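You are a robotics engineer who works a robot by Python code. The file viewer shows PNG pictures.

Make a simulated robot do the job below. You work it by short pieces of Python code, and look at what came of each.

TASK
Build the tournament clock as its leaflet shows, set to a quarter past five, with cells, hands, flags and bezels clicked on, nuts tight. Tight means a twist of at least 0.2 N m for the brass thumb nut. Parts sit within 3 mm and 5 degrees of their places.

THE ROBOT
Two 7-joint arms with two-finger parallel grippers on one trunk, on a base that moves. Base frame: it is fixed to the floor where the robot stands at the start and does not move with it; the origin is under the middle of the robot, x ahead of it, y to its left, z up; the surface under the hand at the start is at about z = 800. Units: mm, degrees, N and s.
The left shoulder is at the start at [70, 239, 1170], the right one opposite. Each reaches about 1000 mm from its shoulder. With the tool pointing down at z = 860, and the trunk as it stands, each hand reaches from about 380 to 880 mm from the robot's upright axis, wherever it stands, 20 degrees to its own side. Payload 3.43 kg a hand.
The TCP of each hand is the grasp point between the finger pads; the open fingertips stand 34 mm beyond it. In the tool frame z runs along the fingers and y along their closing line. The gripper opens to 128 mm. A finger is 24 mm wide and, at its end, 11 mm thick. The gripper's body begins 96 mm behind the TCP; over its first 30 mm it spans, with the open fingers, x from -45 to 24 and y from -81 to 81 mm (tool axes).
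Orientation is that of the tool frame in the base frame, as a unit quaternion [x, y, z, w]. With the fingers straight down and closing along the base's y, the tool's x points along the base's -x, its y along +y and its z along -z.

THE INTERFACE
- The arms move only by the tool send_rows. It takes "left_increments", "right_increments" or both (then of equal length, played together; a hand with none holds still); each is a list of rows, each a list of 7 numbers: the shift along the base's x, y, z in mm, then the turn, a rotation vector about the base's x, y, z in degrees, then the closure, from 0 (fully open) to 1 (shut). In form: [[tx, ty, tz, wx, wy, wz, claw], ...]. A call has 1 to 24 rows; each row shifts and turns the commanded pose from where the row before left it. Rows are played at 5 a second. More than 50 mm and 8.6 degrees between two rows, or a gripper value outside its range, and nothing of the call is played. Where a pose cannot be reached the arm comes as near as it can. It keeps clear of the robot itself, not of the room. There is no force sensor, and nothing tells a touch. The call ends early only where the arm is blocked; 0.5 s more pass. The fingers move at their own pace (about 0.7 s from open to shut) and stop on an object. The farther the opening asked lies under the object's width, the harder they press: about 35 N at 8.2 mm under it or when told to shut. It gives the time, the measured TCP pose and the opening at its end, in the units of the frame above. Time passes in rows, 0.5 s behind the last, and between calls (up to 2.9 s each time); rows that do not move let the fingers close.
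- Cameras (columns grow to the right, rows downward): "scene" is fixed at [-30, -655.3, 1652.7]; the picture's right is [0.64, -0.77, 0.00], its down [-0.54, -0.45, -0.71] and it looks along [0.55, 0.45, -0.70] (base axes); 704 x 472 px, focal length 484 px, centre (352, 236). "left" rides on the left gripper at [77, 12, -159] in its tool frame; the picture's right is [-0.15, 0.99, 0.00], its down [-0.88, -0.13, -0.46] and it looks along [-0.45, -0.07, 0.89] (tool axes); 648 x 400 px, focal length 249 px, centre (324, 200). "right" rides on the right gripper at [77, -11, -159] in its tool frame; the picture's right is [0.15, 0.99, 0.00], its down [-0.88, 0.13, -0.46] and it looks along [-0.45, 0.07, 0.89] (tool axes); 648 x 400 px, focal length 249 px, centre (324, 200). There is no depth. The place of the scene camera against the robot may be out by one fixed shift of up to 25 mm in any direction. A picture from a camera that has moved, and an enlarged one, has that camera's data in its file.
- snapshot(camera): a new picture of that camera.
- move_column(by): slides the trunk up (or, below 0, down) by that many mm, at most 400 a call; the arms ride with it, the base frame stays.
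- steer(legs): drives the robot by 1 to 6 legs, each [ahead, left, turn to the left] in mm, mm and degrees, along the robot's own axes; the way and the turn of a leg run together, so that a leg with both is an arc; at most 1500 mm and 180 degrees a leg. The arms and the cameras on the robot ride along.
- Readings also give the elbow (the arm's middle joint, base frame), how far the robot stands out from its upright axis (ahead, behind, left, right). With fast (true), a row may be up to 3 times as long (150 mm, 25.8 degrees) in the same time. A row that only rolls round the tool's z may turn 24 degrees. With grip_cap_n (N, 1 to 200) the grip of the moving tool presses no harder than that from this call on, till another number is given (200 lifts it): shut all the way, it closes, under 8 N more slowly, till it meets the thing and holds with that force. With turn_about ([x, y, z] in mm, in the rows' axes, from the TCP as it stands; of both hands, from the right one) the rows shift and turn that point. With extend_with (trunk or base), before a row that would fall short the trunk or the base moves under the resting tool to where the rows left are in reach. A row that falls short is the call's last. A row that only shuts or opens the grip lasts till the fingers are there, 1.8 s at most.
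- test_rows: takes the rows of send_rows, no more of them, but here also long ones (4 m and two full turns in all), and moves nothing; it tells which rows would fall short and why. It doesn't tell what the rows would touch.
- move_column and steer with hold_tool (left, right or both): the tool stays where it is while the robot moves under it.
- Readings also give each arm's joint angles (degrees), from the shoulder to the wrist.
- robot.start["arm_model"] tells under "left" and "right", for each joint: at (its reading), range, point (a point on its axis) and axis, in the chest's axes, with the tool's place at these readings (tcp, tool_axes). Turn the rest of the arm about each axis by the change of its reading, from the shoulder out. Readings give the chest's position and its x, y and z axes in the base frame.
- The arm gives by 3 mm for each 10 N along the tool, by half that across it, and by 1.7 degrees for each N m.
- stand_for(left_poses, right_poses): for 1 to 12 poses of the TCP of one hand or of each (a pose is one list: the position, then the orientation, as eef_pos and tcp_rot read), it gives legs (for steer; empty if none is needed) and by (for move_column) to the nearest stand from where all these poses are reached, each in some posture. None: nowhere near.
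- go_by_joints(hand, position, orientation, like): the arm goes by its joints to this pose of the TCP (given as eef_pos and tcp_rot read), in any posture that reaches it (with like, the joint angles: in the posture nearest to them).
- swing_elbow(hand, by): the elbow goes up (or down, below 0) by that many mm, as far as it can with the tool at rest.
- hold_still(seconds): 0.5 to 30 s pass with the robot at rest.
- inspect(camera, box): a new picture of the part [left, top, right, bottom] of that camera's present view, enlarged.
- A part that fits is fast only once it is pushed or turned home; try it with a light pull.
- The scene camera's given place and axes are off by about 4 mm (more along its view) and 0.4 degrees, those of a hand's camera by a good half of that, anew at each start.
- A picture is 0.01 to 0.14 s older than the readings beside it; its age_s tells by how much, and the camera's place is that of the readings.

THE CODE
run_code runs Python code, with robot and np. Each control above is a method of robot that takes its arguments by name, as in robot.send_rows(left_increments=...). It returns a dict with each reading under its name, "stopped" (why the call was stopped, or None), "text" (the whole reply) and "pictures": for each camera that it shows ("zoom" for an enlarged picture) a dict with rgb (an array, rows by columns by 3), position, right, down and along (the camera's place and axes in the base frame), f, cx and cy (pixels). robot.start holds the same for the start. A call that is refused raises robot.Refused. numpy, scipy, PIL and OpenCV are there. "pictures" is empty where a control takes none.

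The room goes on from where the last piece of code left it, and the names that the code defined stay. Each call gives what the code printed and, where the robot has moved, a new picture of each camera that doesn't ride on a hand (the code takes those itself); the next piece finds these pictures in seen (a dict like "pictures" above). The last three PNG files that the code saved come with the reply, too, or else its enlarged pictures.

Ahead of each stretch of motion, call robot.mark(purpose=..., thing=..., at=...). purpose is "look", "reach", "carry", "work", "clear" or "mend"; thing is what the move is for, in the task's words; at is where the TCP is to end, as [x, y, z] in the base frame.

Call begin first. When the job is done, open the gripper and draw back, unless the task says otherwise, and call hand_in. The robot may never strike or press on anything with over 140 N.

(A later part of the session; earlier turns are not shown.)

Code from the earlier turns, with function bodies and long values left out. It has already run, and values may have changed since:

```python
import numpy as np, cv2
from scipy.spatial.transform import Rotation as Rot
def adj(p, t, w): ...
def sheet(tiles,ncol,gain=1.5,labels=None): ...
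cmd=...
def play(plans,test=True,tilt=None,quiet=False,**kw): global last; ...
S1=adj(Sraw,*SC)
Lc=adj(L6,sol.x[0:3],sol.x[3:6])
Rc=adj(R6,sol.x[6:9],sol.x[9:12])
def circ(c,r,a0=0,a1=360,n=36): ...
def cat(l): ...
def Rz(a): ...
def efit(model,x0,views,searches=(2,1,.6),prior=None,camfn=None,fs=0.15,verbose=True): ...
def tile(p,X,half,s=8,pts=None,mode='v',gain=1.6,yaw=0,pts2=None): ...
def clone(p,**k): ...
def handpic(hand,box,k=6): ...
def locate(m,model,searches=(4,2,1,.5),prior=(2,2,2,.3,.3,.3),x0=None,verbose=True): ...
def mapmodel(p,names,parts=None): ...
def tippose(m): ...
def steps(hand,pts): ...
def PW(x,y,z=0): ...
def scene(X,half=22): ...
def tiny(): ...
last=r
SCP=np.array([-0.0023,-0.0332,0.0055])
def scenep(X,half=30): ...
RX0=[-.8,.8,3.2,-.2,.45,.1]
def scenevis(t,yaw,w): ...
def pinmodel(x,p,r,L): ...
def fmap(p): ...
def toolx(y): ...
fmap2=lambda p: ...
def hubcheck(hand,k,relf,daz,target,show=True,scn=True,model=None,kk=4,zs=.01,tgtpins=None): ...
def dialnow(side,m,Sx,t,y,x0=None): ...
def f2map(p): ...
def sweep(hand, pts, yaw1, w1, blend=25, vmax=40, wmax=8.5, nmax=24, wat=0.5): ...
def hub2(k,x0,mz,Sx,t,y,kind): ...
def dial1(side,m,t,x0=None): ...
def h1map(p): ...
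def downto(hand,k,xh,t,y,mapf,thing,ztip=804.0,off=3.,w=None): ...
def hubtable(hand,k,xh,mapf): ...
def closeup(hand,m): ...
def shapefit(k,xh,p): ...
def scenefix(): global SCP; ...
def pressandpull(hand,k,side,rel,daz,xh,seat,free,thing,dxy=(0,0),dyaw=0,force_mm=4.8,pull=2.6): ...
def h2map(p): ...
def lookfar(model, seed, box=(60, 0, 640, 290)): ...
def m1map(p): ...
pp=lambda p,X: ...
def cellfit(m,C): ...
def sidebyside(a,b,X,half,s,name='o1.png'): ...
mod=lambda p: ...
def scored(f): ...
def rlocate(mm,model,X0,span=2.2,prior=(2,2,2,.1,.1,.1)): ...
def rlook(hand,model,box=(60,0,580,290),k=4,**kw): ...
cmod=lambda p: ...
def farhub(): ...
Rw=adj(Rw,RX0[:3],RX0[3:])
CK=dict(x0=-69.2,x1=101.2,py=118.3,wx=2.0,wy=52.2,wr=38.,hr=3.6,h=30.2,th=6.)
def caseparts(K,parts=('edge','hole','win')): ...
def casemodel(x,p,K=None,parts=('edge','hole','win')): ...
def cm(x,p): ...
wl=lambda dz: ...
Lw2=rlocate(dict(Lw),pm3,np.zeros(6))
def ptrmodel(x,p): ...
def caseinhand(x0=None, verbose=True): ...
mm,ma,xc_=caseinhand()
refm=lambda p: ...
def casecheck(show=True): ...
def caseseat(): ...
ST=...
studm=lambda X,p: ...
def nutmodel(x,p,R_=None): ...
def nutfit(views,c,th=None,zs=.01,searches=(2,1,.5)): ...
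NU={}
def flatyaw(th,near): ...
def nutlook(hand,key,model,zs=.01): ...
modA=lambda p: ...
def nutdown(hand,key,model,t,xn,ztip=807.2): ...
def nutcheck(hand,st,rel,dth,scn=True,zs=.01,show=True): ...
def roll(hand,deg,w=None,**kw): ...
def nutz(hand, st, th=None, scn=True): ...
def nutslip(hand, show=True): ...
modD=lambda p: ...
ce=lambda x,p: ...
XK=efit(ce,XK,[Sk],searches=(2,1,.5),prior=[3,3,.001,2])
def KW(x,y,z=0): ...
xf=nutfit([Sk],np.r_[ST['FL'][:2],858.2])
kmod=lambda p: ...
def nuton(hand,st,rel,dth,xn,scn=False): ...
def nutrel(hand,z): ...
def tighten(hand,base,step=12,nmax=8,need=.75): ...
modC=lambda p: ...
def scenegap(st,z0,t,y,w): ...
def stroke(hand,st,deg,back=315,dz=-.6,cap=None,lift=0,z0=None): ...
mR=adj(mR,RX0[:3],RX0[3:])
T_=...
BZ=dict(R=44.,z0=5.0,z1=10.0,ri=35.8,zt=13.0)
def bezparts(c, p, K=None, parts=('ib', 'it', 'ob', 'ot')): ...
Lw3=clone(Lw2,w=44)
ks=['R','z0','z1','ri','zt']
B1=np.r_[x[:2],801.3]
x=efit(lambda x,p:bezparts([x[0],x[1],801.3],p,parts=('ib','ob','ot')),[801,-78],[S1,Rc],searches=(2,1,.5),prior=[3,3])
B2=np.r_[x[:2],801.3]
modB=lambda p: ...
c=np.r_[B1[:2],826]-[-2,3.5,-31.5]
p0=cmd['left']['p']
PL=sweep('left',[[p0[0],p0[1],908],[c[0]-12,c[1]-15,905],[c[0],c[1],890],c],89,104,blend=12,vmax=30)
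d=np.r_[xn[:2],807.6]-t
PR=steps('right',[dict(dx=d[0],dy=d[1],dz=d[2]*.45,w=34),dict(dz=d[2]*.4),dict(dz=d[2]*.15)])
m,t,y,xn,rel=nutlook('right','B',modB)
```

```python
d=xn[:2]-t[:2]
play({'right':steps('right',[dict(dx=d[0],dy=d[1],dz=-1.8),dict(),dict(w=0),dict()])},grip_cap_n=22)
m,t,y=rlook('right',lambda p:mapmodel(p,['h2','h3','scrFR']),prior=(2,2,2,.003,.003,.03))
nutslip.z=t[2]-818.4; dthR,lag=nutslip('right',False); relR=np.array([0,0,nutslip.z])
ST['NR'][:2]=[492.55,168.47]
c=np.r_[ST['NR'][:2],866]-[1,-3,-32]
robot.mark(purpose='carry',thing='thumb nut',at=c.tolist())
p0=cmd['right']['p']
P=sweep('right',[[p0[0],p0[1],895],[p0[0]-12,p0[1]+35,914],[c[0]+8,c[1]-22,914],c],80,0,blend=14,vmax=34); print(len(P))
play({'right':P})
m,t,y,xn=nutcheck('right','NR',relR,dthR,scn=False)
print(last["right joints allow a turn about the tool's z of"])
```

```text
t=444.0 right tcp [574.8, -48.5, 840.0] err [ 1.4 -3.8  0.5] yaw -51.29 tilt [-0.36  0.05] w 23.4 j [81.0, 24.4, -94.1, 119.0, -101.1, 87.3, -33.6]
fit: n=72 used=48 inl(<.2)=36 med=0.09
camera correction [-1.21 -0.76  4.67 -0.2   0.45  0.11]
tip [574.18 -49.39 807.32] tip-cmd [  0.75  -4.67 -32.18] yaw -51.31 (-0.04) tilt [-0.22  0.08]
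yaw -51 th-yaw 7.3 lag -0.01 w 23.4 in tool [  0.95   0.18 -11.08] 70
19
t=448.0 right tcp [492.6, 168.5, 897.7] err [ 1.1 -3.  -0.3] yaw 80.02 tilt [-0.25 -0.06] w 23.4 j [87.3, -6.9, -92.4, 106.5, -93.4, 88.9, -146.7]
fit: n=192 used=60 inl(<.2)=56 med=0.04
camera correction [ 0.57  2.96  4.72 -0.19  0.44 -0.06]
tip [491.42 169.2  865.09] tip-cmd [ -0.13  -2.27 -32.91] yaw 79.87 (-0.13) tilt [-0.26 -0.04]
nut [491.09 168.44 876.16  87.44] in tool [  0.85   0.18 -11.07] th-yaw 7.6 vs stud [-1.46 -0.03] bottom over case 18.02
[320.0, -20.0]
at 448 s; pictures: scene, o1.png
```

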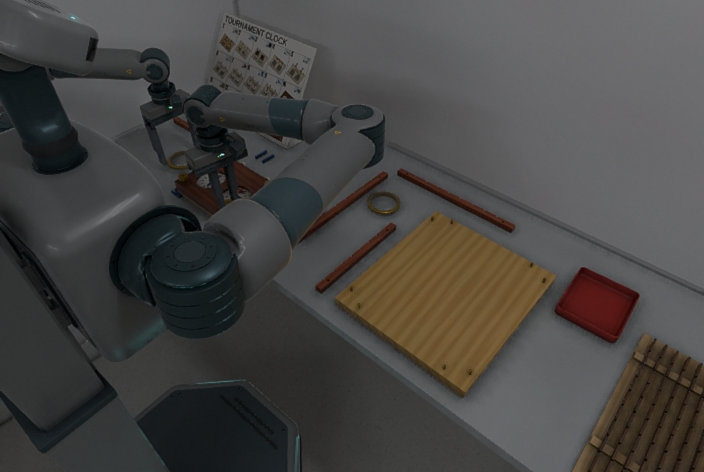

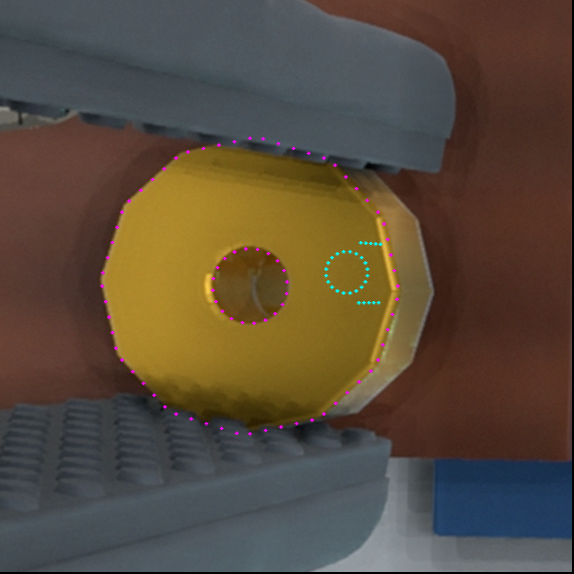

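```python
ST['FL'][:2]=xf[:2]
kmod=lambda p:cat([ce(XK,p)]+[circ([*ST[n][:2],XK[2]+17.05],3.25,n=20) for n in ('FR','NL','FL')])
relR=np.array([.85,.18,-11.0])
m,t,y,xn=nutcheck('right','NR',relR,7.5,scn=False,show=False)
m,t,y,xn=nuton('right','NR',relR,7.5,xn)
g_=xn[2]-17.05-XK[2]
if 3<g_<5.6 and np.linalg.norm(xn[:2]-ST['NR'][:2])<1.2:
    play({'right':steps('right',roll('right',-312))})
    nutslip.z=-11; a,lag=nutslip('right',False)
```

```text
fit: n=252 used=80 inl(<.2)=76 med=0.05
camera correction [ 0.59  2.95  4.73 -0.19  0.45 -0.05]
tip [491.41 169.19 865.07] tip-cmd [ -0.14  -2.28 -32.93] yaw 79.88 (-0.12) tilt [-0.26 -0.05]
nut [491.09 168.47 876.08  87.52] in tool [  0.82   0.17 -11.  ] th-yaw 7.6 vs stud [-1.46 -0.  ] bottom over case 17.93
fit: n=252 used=81 inl(<.2)=74 med=0.05
camera correction [ 0.98  1.87  4.24 -0.19  0.45 -0.08]
tip [492.81 169.83 862.02] tip-cmd [ -0.2   -1.64 -32.25] yaw 79.87 (-0.13) tilt [-0.26  0.07]
nut [492.5  169.12 873.02  87.27] in tool [  0.81   0.19 -11.  ] th-yaw 7.4 vs stud [-0.05  0.65] bottom over case 14.88
fit: n=252 used=76 inl(<.2)=72 med=0.05
camera correction [ 0.86  1.89  5.2  -0.2   0.45 -0.06]
tip [492.23 168.99 856.8 ] tip-cmd [ -0.83  -1.83 -31.08] yaw 79.87 (-0.13) tilt [-0.17 -0.16]
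nut [491.9  168.26 867.81  87.59] in tool [  0.8    0.16 -11.  ] th-yaw 7.7 vs stud [-0.65 -0.21] bottom over case 9.66
fit: n=252 used=78 inl(<.2)=72 med=0.06
camera correction [ 1.49  1.04  4.31 -0.2   0.45 -0.01]
tip [492.92 169.08 851.28] tip-cmd [ -0.14  -1.74 -29.15] yaw 79.94 (-0.06) tilt [-0.19  0.03]
nut [492.6  168.34 862.28  87.4 ] in tool [  0.83   0.18 -11.  ] th-yaw 7.5 vs stud [ 0.05 -0.13] bottom over case 4.14
t=453.8 right tcp [492.8, 166.8, 883.4] err [-0.3 -4.   3. ] yaw 128.41 tilt [ 0.21 -0.1 ] w 23.4 j [77.8, -6.6, -86.5, 106.4, -100.7, 97.7, 163.5]
yaw -232 th-yaw 3.7 lag 0.41 w 23.4 in tool [  0.83   0.17 -11.  ] 66
at 454 s; pictures: scene, o0.png, o1.png
```

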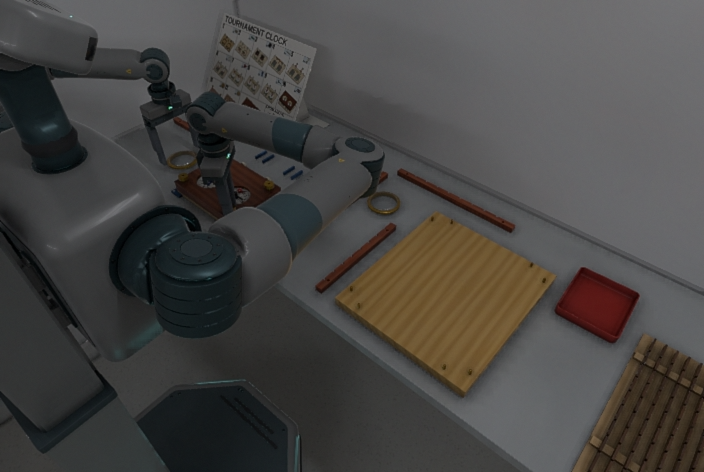

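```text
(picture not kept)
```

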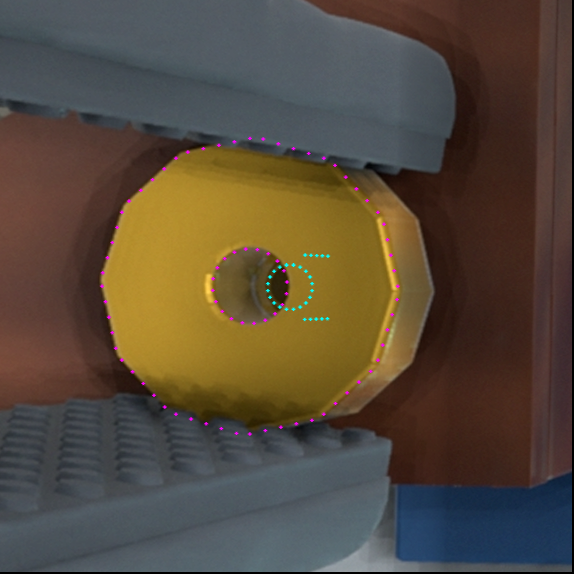

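```python
robot.mark(purpose='work',thing='thumb nut',at=(cmd['right']['p']+[0,0,-1.5]).tolist())
nutslip.z=-12
for i in range(3):
    a,lag=stroke('right','NR',315,lift=1.0 if i==0 else 0,dz=-.7)
    print(last['right_joint angles'])
    if last.get('stopped') or last['right_gripper_width']>24.2 or lag>.85: break
```

```text
fit: n=252 used=81 inl(<.2)=77 med=0.06
camera correction [ 0.99  1.52  6.3  -0.2   0.45  0.05]
tip [492.2  168.71 849.37] tip-cmd [ -0.86  -2.11 -32.06] yaw 83.18 (+0.18) tilt [-0.03  0.28]
   off axis [ 0.35 -0.24] tip over case 8.28
yaw -232 th-yaw -7.2 lag 0.15 w 23.3 in tool [  0.     0.12 -12.  ] 72
[77.9, -6.6, -86.8, 106.2, -100.6, 97.5, 163.5]
fit: n=252 used=79 inl(<.2)=76 med=0.06
camera correction [ 0.12  0.62  4.63 -0.2   0.45  0.05]
tip [492.52 168.4  848.68] tip-cmd [ -0.55  -2.43 -32.05] yaw 83.06 (+0.06) tilt [-0.14  0.16]
   off axis [0.03 0.07] tip over case 7.59
yaw -232 th-yaw 8.9 lag -0.10 w 23.1 in tool [  0.48   0.08 -12.  ] 70
[78.3, -6.7, -86.9, 106.1, -100.2, 97.3, 163.8]
fit: n=252 used=82 inl(<.2)=76 med=0.06
camera correction [-0.2   1.17  5.15 -0.2   0.45  0.04]
tip [492.57 168.41 847.66] tip-cmd [ -0.49  -2.41 -32.36] yaw 83.22 (+0.22) tilt [-0.3   0.28]
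   off axis [-0.02  0.06] tip over case 6.57
yaw -232 th-yaw -8.4 lag 0.05 w 23.5 in tool [  0.46   0.13 -12.  ] 70
[77.9, -6.5, -87.0, 106.2, -100.7, 97.2, 163.7]
at 479 s; pictures: scene, o1.png
```

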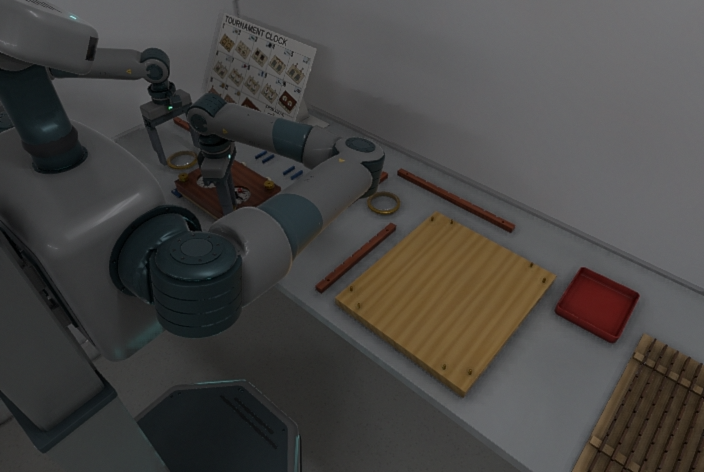

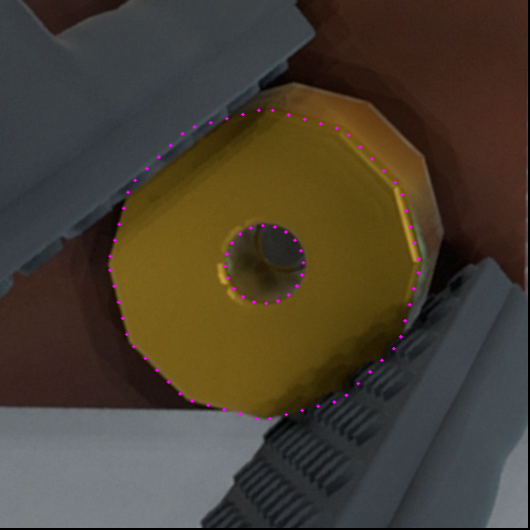

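```python
a,lag=stroke('right','NR',191,back=270,dz=-.4,cap=28)
if lag<.85: tighten('right',.1)
```

```text
fit: n=252 used=24 inl(<.2)=24 med=0.04
camera correction [-1.84  3.16  2.34 -0.2   0.45 -0.01]
tip [496.42 167.3  850.23] tip-cmd [  3.36  -3.52 -29.1 ] yaw 38.22 (+0.22) tilt [-0.28  0.16]
   off axis [-3.87  1.17] tip over case 9.14
yaw -153 th-yaw -8.5 lag 0.41 w 23.2 in tool [ -0.04   0.15 -12.  ] 68
yaw -165 th-yaw -7.2 lag 0.74 w 23.6 in tool [ -0.22   0.12 -12.  ] 73
yaw -177 th-yaw -4.8 lag 1.36 w 23.7 in tool [ -0.64   0.11 -12.  ] 72
tight: about 0.74 N m
at 487 s; pictures: scene, o1.png
```

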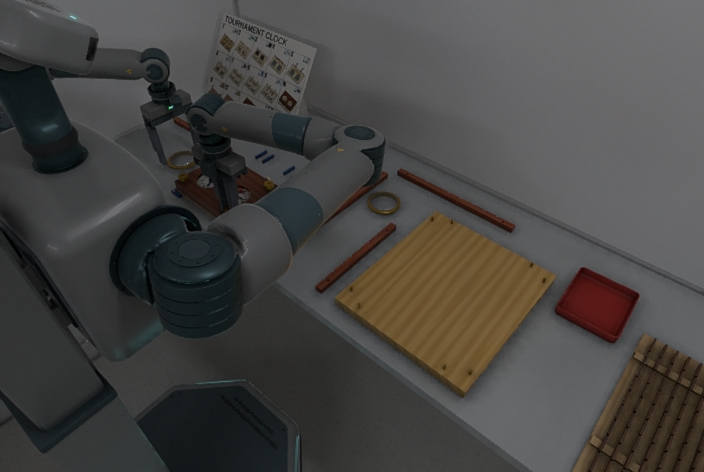

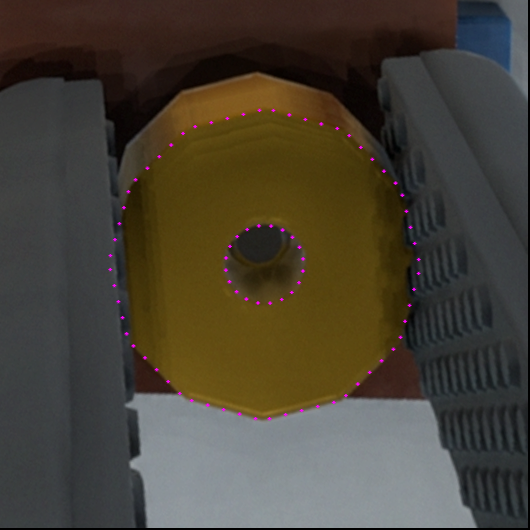

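```python
def bezlook(hand,B,extra,show=True):
    model=lambda p:cat([bezparts(B,p,parts=('ib','ob','ot'))]+extra(p))
    m,t,y=rlook(hand,model,box=(40,0,620,290),prior=(2,2,2,.02,.02,.05))
    x=efit(lambda x,p:bezparts([x[0],x[1],B[2]],p,parts=('ib','ob','ot')),B[:2],[m],searches=(1,.5),prior=[2,2]); c=np.r_[x,B[2]]
    rel=(c-t)@tippose(m)[1]; print('bezel',np.round(c,2),'in tool',np.round(rel,2))
    if show: sheet([tile(m,c+[0,0,6],(75,60),9,bezparts(c,m)[0],mode='o',gain=1.7)],1,1).save('o1.png')
    return m,t,y,c,rel
ex1=lambda p:[mapmodel(p,['h1','h5'])]
m,t,y,cb,rel=bezlook('left',B1,ex1)
robot.mark(purpose='clear',thing='thumb nut',at=(cmd['right']['p']+[0,0,25]).tolist())
play({'right':steps('right',[dict(w=36),dict(dz=14)])},quiet=True)
c=np.r_[B2[:2],826]-[1.5,-3.5,-32]; p0=cmd['right']['p']
PR=sweep('right',[[p0[0],p0[1],912],[c[0]-25,c[1]+18,905],[c[0],c[1],890],c],-91,104,blend=14,vmax=40); print(len(PR))
d=np.r_[cb[:2],815]-t
PL=steps('left',[dict(dx=d[0],dy=d[1],dz=d[2]*.45,w=98),dict(dz=d[2]*.4),dict(dz=d[2]*.15)])
robot.mark(purpose='reach',thing='bezel',at=(cmd['left']['p']+d-[0,0,7]).tolist())
play({'left':PL,'right':PR})
m,t,y,cb,rel=bezlook('left',B1,ex1)
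```

```text
fit: n=150 used=115 inl(<.2)=102 med=0.06
camera correction [ 0.01  0.67  1.43  0.03 -0.08 -0.18]
tip [574.72 494.17 827.13] tip-cmd [ -2.28   2.81 -30.37] yaw 88.98 (-0.02) tilt [-0.1   0.04]
fit: n=102 used=95 inl(<.2)=78 med=0.05
bezel [574.99 494.86 801.3 ] in tool [-0.74 -0.28 25.83]
14
t=491.5 left tcp [574.9, 495.3, 846.9] err [-2.4  3.2  1.5] yaw 88.87 tilt [0.08 0.08] w 98.3 j [86.7, 79.3, -99.4, 113.4, -95.8, 78.6, -56.3]
t=491.5 right tcp [800.9, -78.9, 857.1] err [ 1.3 -4.  -0.9] yaw -90.49 tilt [-0.08 -0.24] w 103.4 j [83.3, 18.5, -89.4, 75.3, -96.0, 86.6, -32.5]
fit: n=150 used=115 inl(<.2)=101 med=0.04
camera correction [-0.38  0.05 -0.06  0.03 -0.08 -0.13]
tip [575.02 496.09 814.5 ] tip-cmd [ -2.26   4.04 -30.87] yaw 89.04 (+0.04) tilt [-0.13  0.19]
fit: n=102 used=97 inl(<.2)=78 med=0.05
bezel [575.01 494.87 801.3 ] in tool [ 1.19 -0.05 13.2 ]
at 492 s; pictures: scene, o1.png
```

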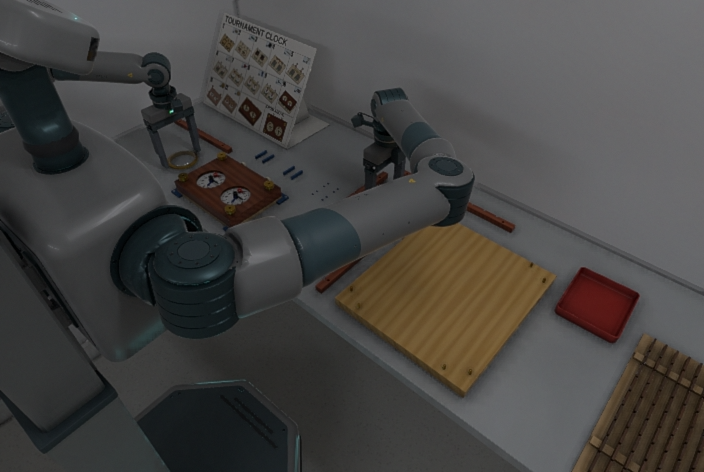

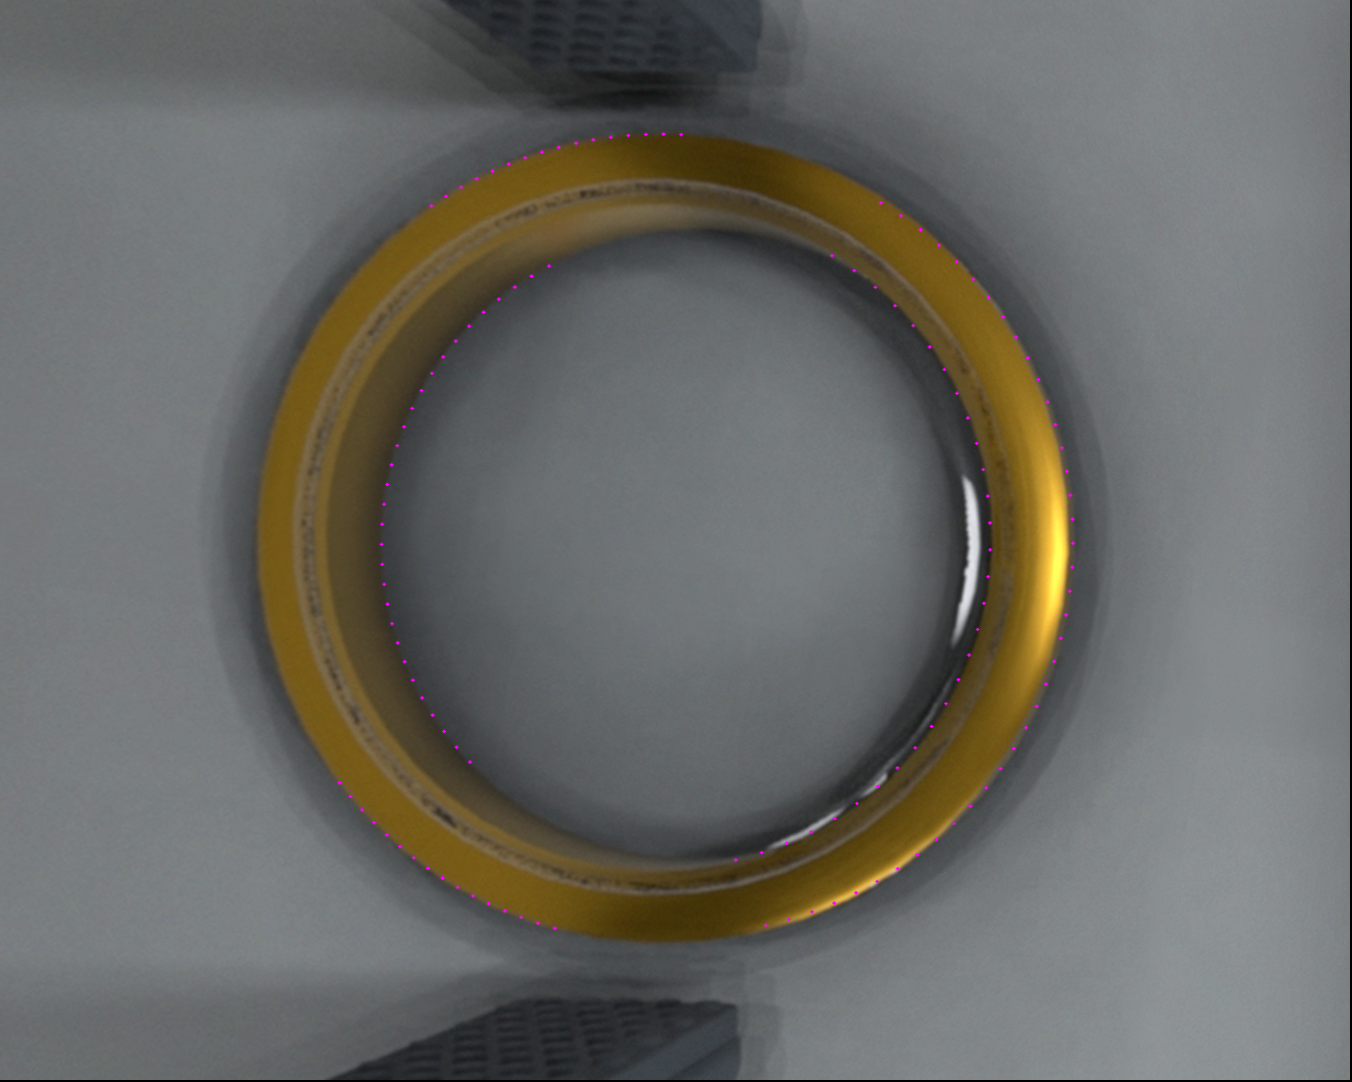

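```python
d=np.r_[cb[:2],808.2]-t
play({'left':steps('left',[dict(dx=d[0],dy=d[1],dz=d[2]*.55),dict(dz=d[2]*.45)])})
m,t,y,cb,rel=bezlook('left',B1,ex1,show=False)
Sk=scenep(PW(10,0,30),52)
XK0=XK.copy(); XK=efit(ce,XK,[Sk],searches=(2,1,.5),prior=[3,3,.001,2]); print('XK',np.round(XK,2),np.round(XK0,2))
for n in ST: ST[n]=XK[:3]+Rz(XK[3]-XK0[3])@(ST[n]-XK0[:3])
NF={}
for n in ST:
    best=None
    for a in (0,7.5,15,22.5):
        x,sc=scored(lambda:efit(nutmodel,[*ST[n][:2],XK[2]+17.05,a],[Sk],searches=(1.2,.8,.5,.4),prior=[.002,.002,3,20]))
        if best is None or sc>best[1]: best=(x,sc)
    NF[n]=best[0]; print(n,'gap %.2f'%(best[0][2]-17.05-XK[2]),'angle %.1f'%(best[0][3]%30),best[1])
sheet([tile(Sk,KW(10,0,-10),(160,90),6,cat([ce(XK,Sk)]+[nutmodel(NF[n],Sk) for n in NF])[0],gain=1.8)],1,1).save('o1.png')
```

```text
t=492.3 left tcp [576.5, 491.9, 839.9] err [-0.8  1.1  0.8] yaw 88.87 tilt [0.   0.16] w 98.3 j [85.9, 78.8, -99.6, 113.1, -96.2, 77.8, -56.1]
fit: n=150 used=113 inl(<.2)=101 med=0.05
camera correction [-0.12  1.67  1.01  0.03 -0.08 -0.21]
tip [576.48 494.62 807.43] tip-cmd [ -0.78   3.79 -31.63] yaw 88.99 (-0.01) tilt [-0.16  0.21]
fit: n=102 used=95 inl(<.2)=77 med=0.06
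bezel [575.   494.85 801.3 ] in tool [-0.22  1.46  6.14]
fit: n=192 used=186 inl(<.2)=150 med=0.09
XK [544.54 266.59 841.09  -1.12] [544.72 266.82 841.09  -1.2 ]
NL gap -0.08 angle 2.8 56
NR gap 0.07 angle 27.8 62
FL gap 0.08 angle 11.1 62
FR gap 0.02 angle 17.5 66
at 492 s; pictures: scene, o1.png
```

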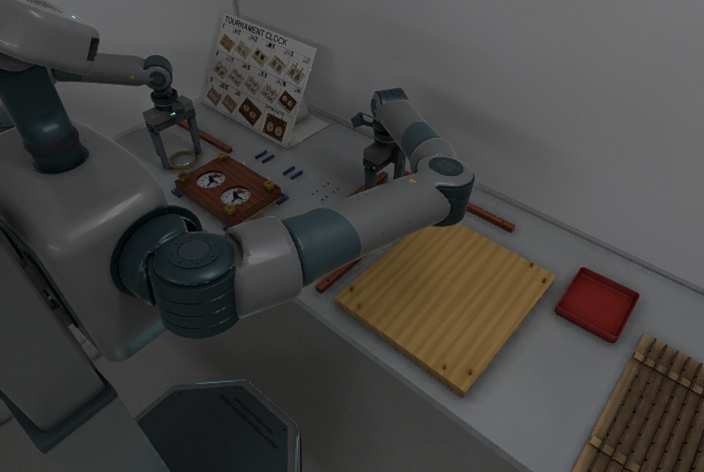

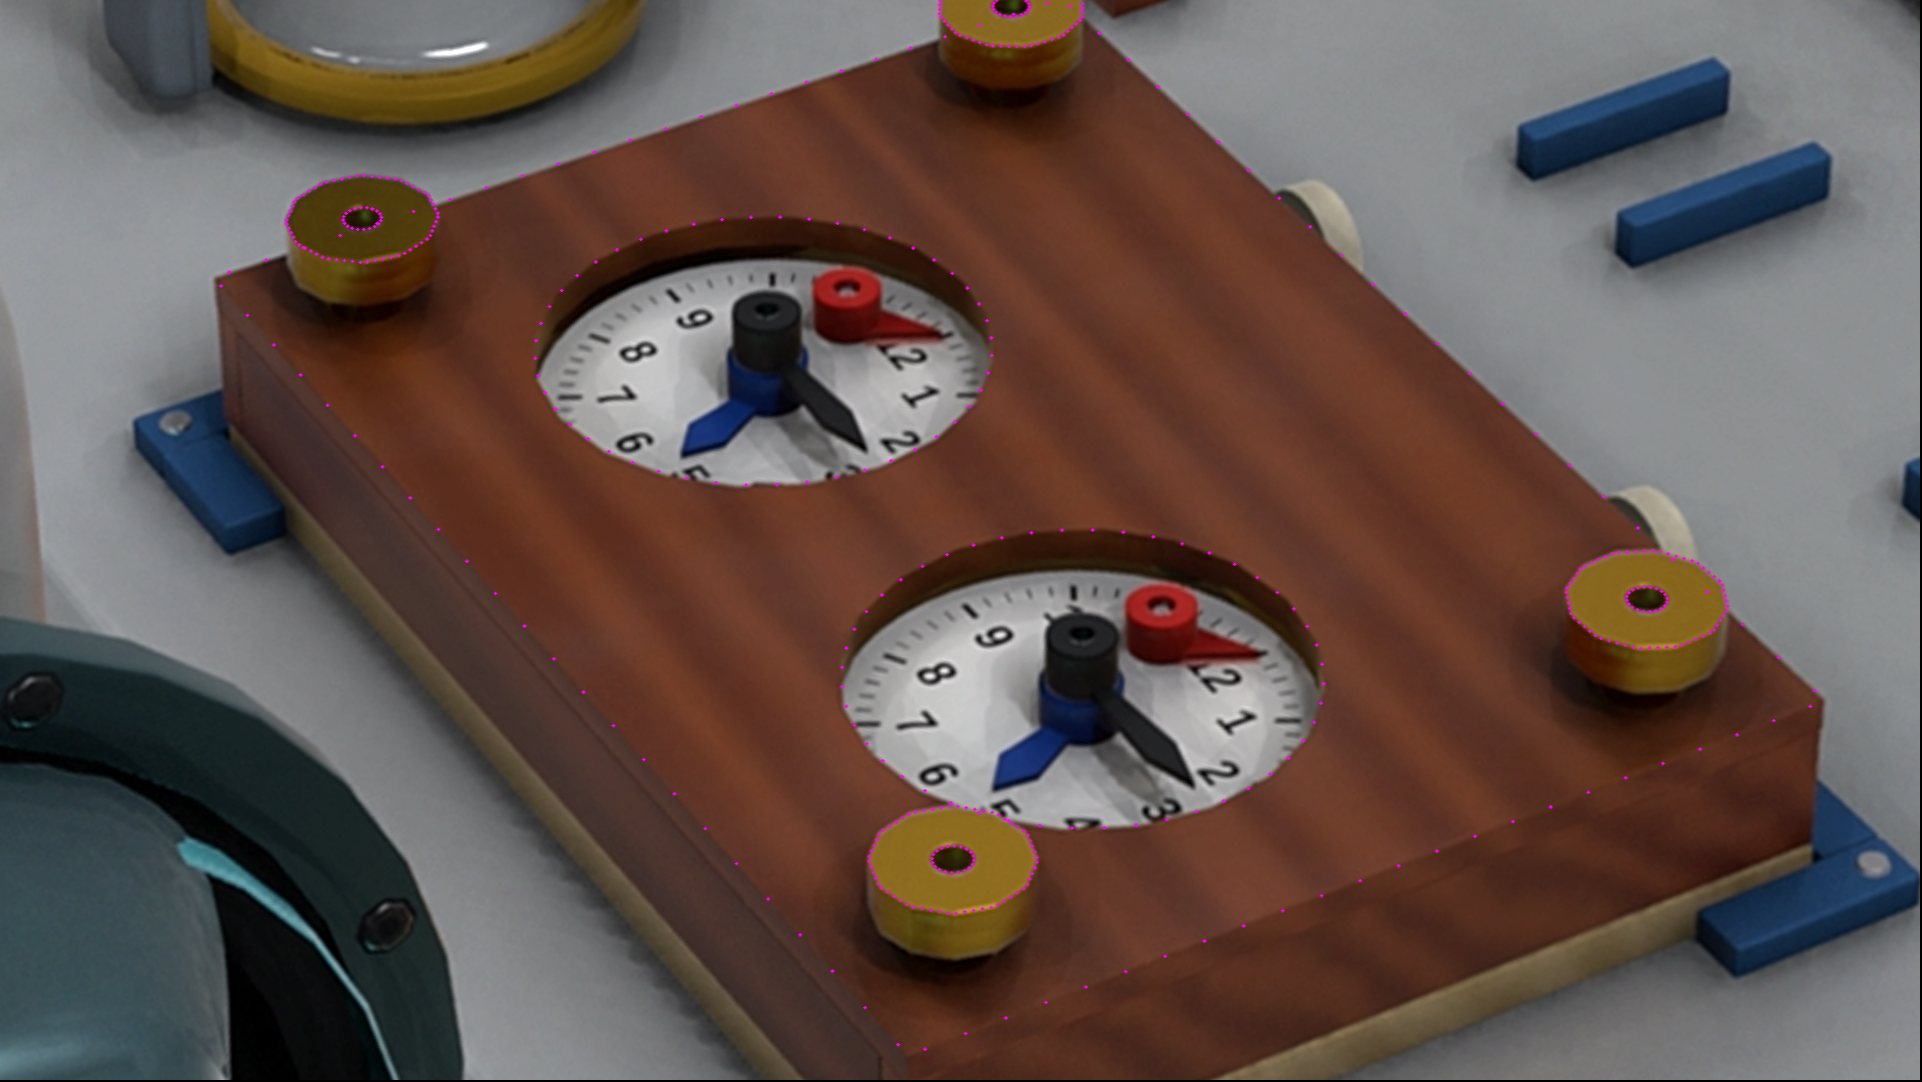

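```python
play({'left':steps('left',[dict(dx=-1.4,dy=.2,dz=1.1),dict(),dict(w=0),dict()])},grip_cap_n=22)
def bezpose(x,p,parts=('ib','ob','ot')):
    P,T=bezparts(x[:3],p,parts=parts)
    if len(x)>3:
        R=Rot.from_rotvec(np.radians([x[3],x[4],0])).as_matrix(); c=np.array(x[:3]); P=(P-c)@R.T+c; T=T@R.T
    return P,T
m,t,y=rlook('left',lambda p:cat(ex1(p)+[bezparts(B1,p,parts=('ib','ob','ot'))]),box=(40,0,620,290),prior=(2,2,2,.02,.02,.05))
x=efit(bezpose,B1,[m],searches=(1.5,1,.5),prior=[2,2,.01]); relB=(x[:3]-t)@tippose(m)[1]; print(np.round(x,2),np.round(relB,2))
Sb=scene(B1,30)
sheet([tile(m,x[:3]+[0,0,6],(65,60),7,bezpose(x,m)[0],mode='o',gain=1.7),tile(Sb,x[:3]+[0,0,6],(70,60),7,bezpose(x,Sb)[0],gain=2)],2,1).save('o1.png')
```

```text
t=493.7 left tcp [575.6, 495.6, 842.0] err [-0.3  4.6  1.8] yaw 89.03 tilt [ 0.08 -0.08] w 86.4 j [86.0, 79.1, -99.4, 113.5, -96.4, 78.0, -56.0]
fit: n=150 used=109 inl(<.2)=93 med=0.07
camera correction [ 0.81 -0.62 -1.25  0.04 -0.08  0.26]
tip [574.56 494.82 810.07] tip-cmd [ -1.3    3.79 -30.09] yaw 89.42 (+0.42) tilt [ 0.04 -0.23]
fit: n=102 used=87 inl(<.2)=68 med=0.08
[574.99 494.86 801.3 ] [-0.04 -0.39  8.77]
at 494 s; pictures: scene, o1.png
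```

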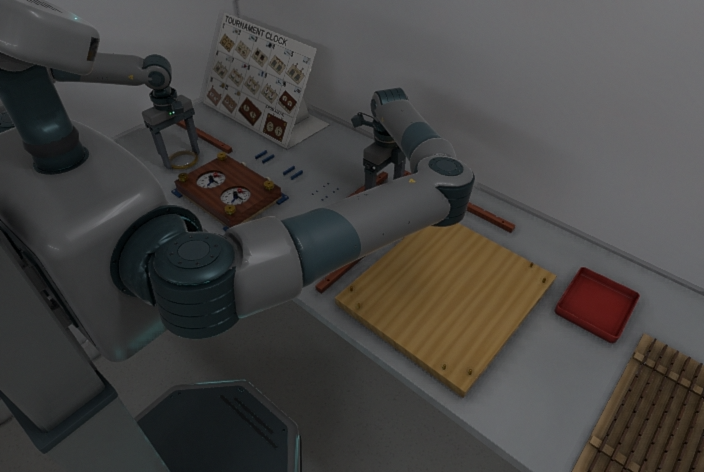

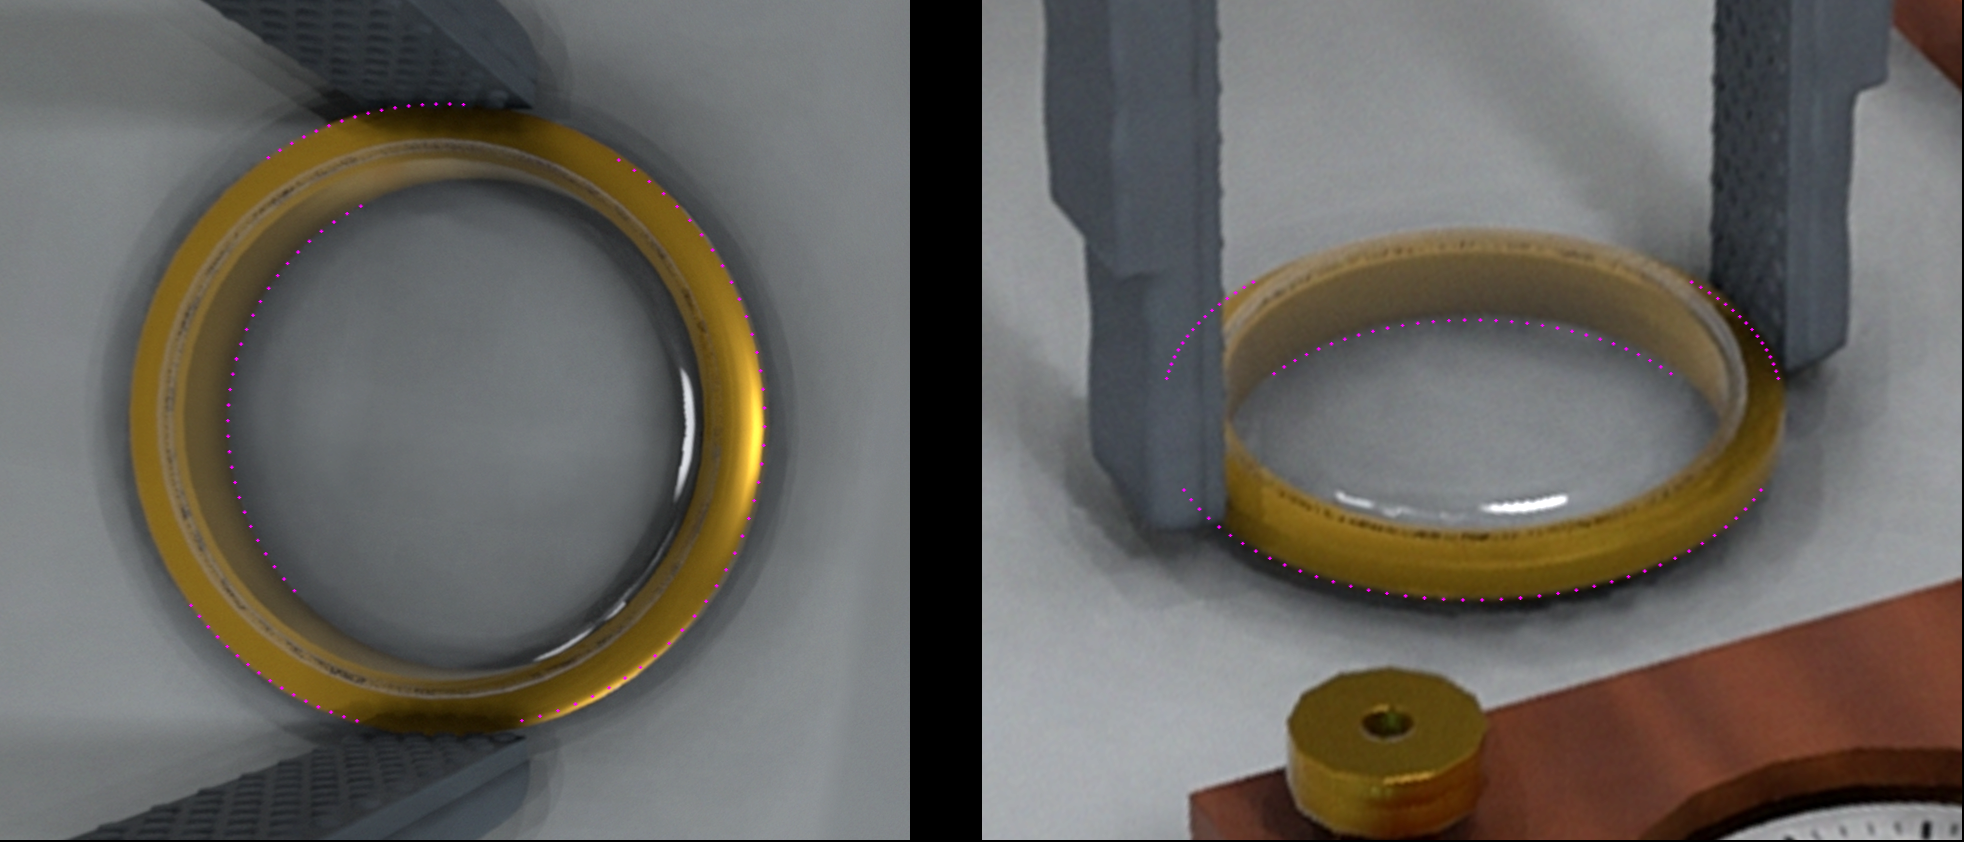

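```python
play({'left':steps('left',[dict(),dict(dz=-2.6),dict()])},grip_cap_n=1.5,quiet=True)
m,t,y=rlook('left',lambda p:cat(ex1(p)+[bezparts(B1,p,parts=('ib','ob','ot'))]),box=(40,0,620,290),prior=(2,2,2,.02,.02,.05)); tiny()
```

```text
fit: n=150 used=104 inl(<.2)=84 med=0.06
camera correction [ 0.91 -0.17 -2.01  0.03 -0.08  0.2 ]
tip [574.82 495.17 807.71] tip-cmd [ -1.04   4.14 -29.85] yaw 89.24 (+0.24) tilt [-0.11  0.  ]
at 495 s; pictures: scene, o0.png
```

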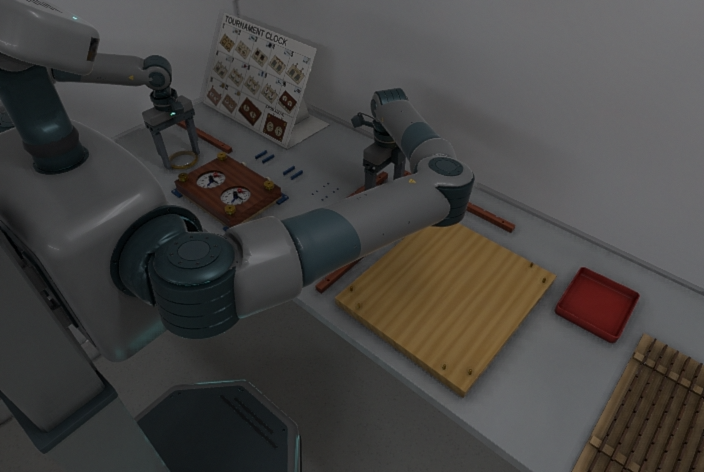

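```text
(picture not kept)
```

```python
relB=np.array([0,-.2,6.4])
WL=KW(2,CK['wy']); WR=KW(2,-CK['wy'])
kmod2=lambda p:cat([casemodel(XK,p,parts=('edge',))]+[nutmodel(NF[n],p) for n in NF]+[circ(W,CK['wr'],n=48) for W in WINS])
WINS=[WR]
def bezcheck(hand,W,rel,scn=True,show=True):
    m,t,y=rlook(hand,kmod2,box=(20,0,630,290),prior=(2,2,2,.03,.03,.1)); R=tippose(m)[1]; x0=np.r_[t+R@rel,0,0]; vs=[m]; Sx=None
    if scn:
        Sx=locate(scene(KW(10,0,0),52),kmod2,x0=np.r_[0,0,0,SCP],searches=(1.5,1,.5),prior=(.001,.001,.001,.1,.1,.1),verbose=False)
        Sx=clone(Sx,vis=scenevis(t,y,last[hand+'_gripper_width'])); vs.append(Sx)
    x=efit(bezpose,x0,vs,searches=(1.5,1,.5),prior=[3,3,1 if scn else .3,1,1])
    print('bezel',np.round(x,2),'in tool',np.round((x[:3]-t)@R,2),'vs window',np.round(x[:2]-W[:2],2),'flange over case %.2f'%(x[2]+BZ['z0']-XK[2]),'tip over case %.2f'%(t[2]-XK[2]))
    if show:
        T_=[tile(m,x[:3]+[0,0,5],(65,60),7,bezpose(x,m)[0],mode='o',gain=1.7,pts2=circ(W,CK['wr'],n=60)[0])]
        if scn: T_.append(tile(Sx,x[:3]+[0,0,5],(70,60),7,bezpose(x,Sx)[0],gain=2,pts2=circ(W,CK['wr'],n=60)[0]))
        sheet(T_,len(T_),1).save('o1.png')
    else: tiny()
    return m,t,y,x
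c=np.r_[WL[:2],XK[2]+9+6.4]-[-2,3.3,-31]
robot.mark(purpose='carry',thing='bezel',at=c.tolist())
p0=cmd['left']['p']
P=sweep('left',[[p0[0],p0[1],895],[p0[0]-5,p0[1]-30,912],[c[0]+2,c[1]+14,912],[c[0],c[1],905],c],89,0,blend=12,vmax=30); P=np.vstack([steps('left',[dict()]),P]); print(np.round(P,0))
play({'left':P},grip_cap_n=24)
m,t,y,xb=bezcheck('left',WL,relB)
```

```text
[[576. 491. 838.  89.   0.]
 [576. 491. 850.  89.   0.]
 [576. 491. 877.  89.   0.]
 [574. 481. 900.  89.   0.]
 [570. 457. 911.  89.   0.]
 [566. 430. 912.  89.   0.]
 [562. 403. 912.  89.   0.]
 [558. 376. 912.  89.   0.]
 [554. 349. 912.  89.   0.]
 [551. 323. 909.  89.   0.]
 [550. 315. 894.  89.   0.]
 [550. 315. 887.  89.   0.]
 [550. 315. 887.  89.   0.]]
t=497.5 left tcp [545.9, 317.4, 889.1] err [-3.7  2.   1.6] yaw 88.87 tilt [-0.08  0.08] w 86.5 j [90.1, 64.7, -97.6, 131.9, -95.2, 84.3, -23.7]
fit: n=464 used=116 inl(<.2)=109 med=0.05
camera correction [ 1.4  -1.02  0.59 -0.11  0.1  -0.15]
tip [545.8  318.05 856.65] tip-cmd [ -3.75   2.63 -30.85] yaw 89.01 (+0.01) tilt [-0.25 -0.11]
fit: n=204 used=171 inl(<.2)=128 med=0.08
bezel [ 5.4601e+02  3.1739e+02  8.5069e+02  2.0000e-02 -3.0000e-02] in tool [ 0.63 -0.21  5.96] vs window [-1.54 -1.33] flange over case 14.52 tip over case 15.55
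at 498 s; pictures: scene, o1.png
```

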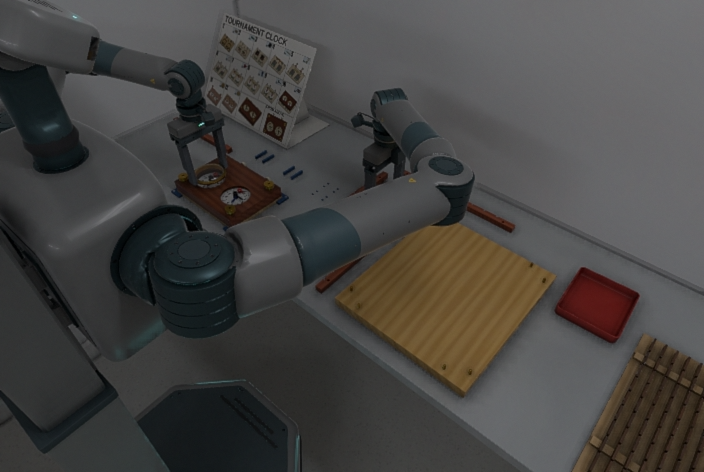

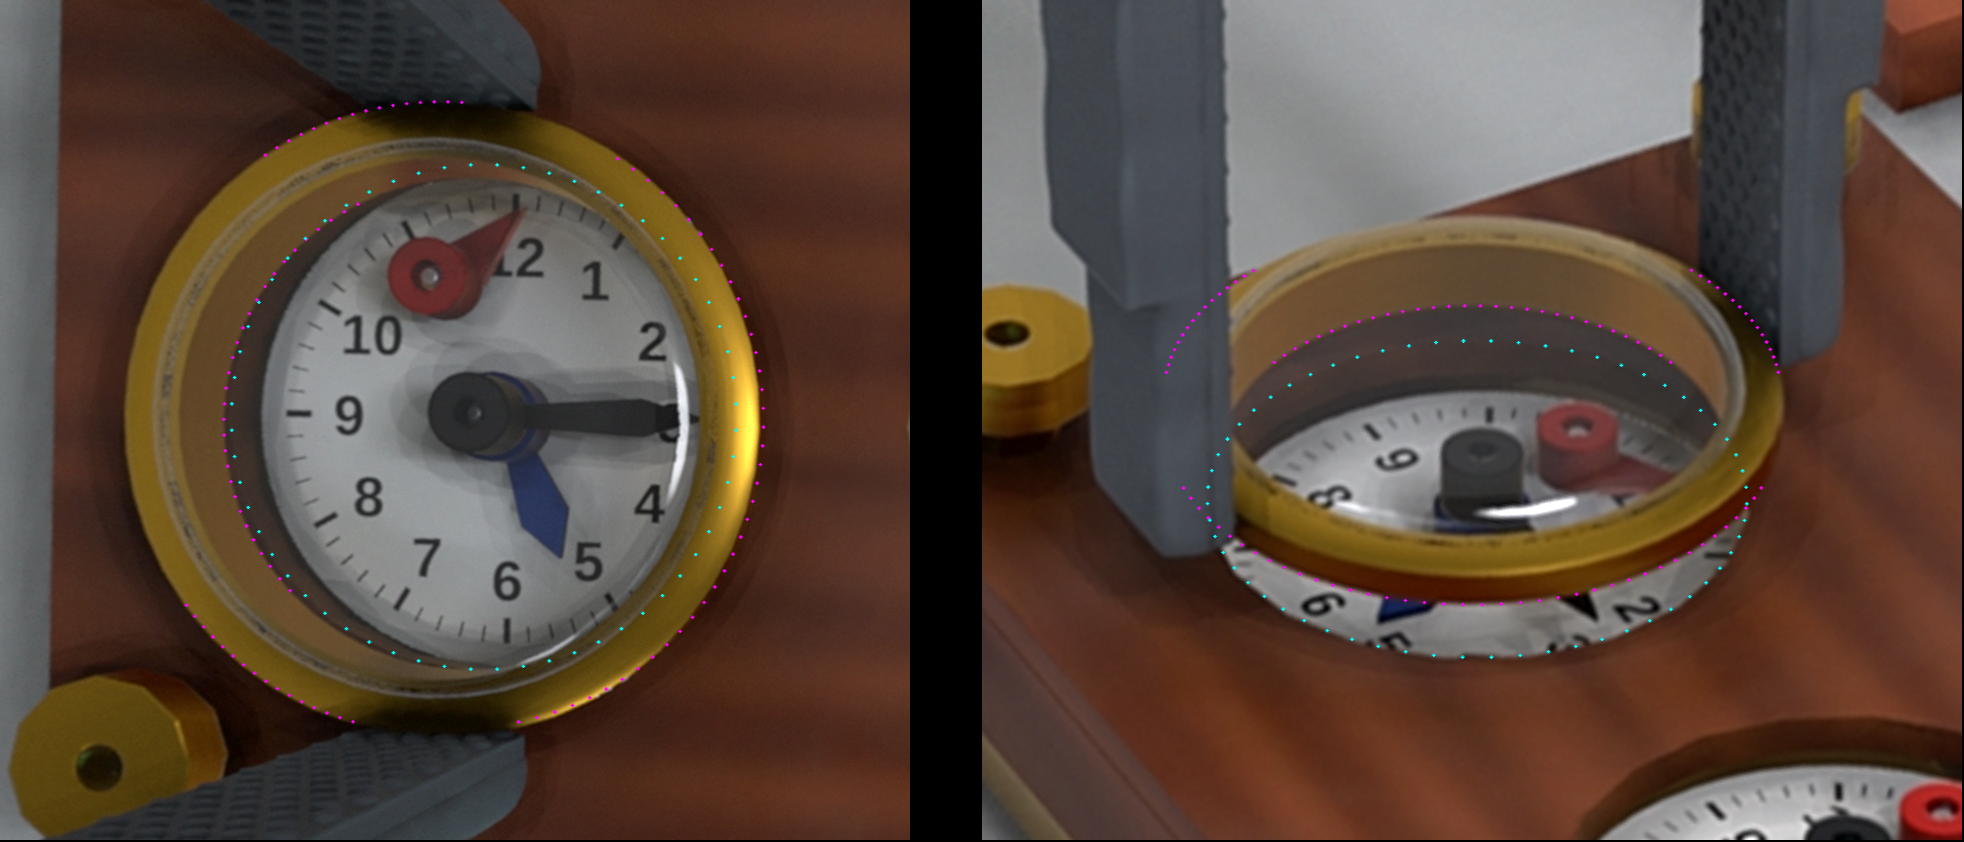

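```python
relB=np.array([.55,-.2,6.0])
d=WL[:2]-xb[:2]
play({'left':steps('left',[dict(dx=d[0],dy=d[1],dz=-4),dict(dz=-3.2)])})
m,t,y,xb=bezcheck('left',WL,relB)
```

```text
t=498.3 left tcp [548.9, 319.4, 882.1] err [-2.2  2.7  1.8] yaw 88.87 tilt [-0.16  0.16] w 86.5 j [89.3, 64.7, -97.9, 131.3, -96.0, 83.8, -24.2]
fit: n=464 used=108 inl(<.2)=99 med=0.04
camera correction [ 1.89 -0.04 -0.65 -0.13  0.15 -0.05]
tip [547.68 319.75 849.63] tip-cmd [ -3.42   3.01 -30.66] yaw 89.02 (+0.02) tilt [-0.21 -0.06]
fit: n=204 used=169 inl(<.2)=126 med=0.07
bezel [ 5.4786e+02  3.1905e+02  8.4377e+02  1.0000e-02 -3.0000e-02] in tool [ 0.68 -0.19  5.87] vs window [0.31 0.33] flange over case 7.59 tip over case 8.54
at 498 s; pictures: scene, o1.png
```

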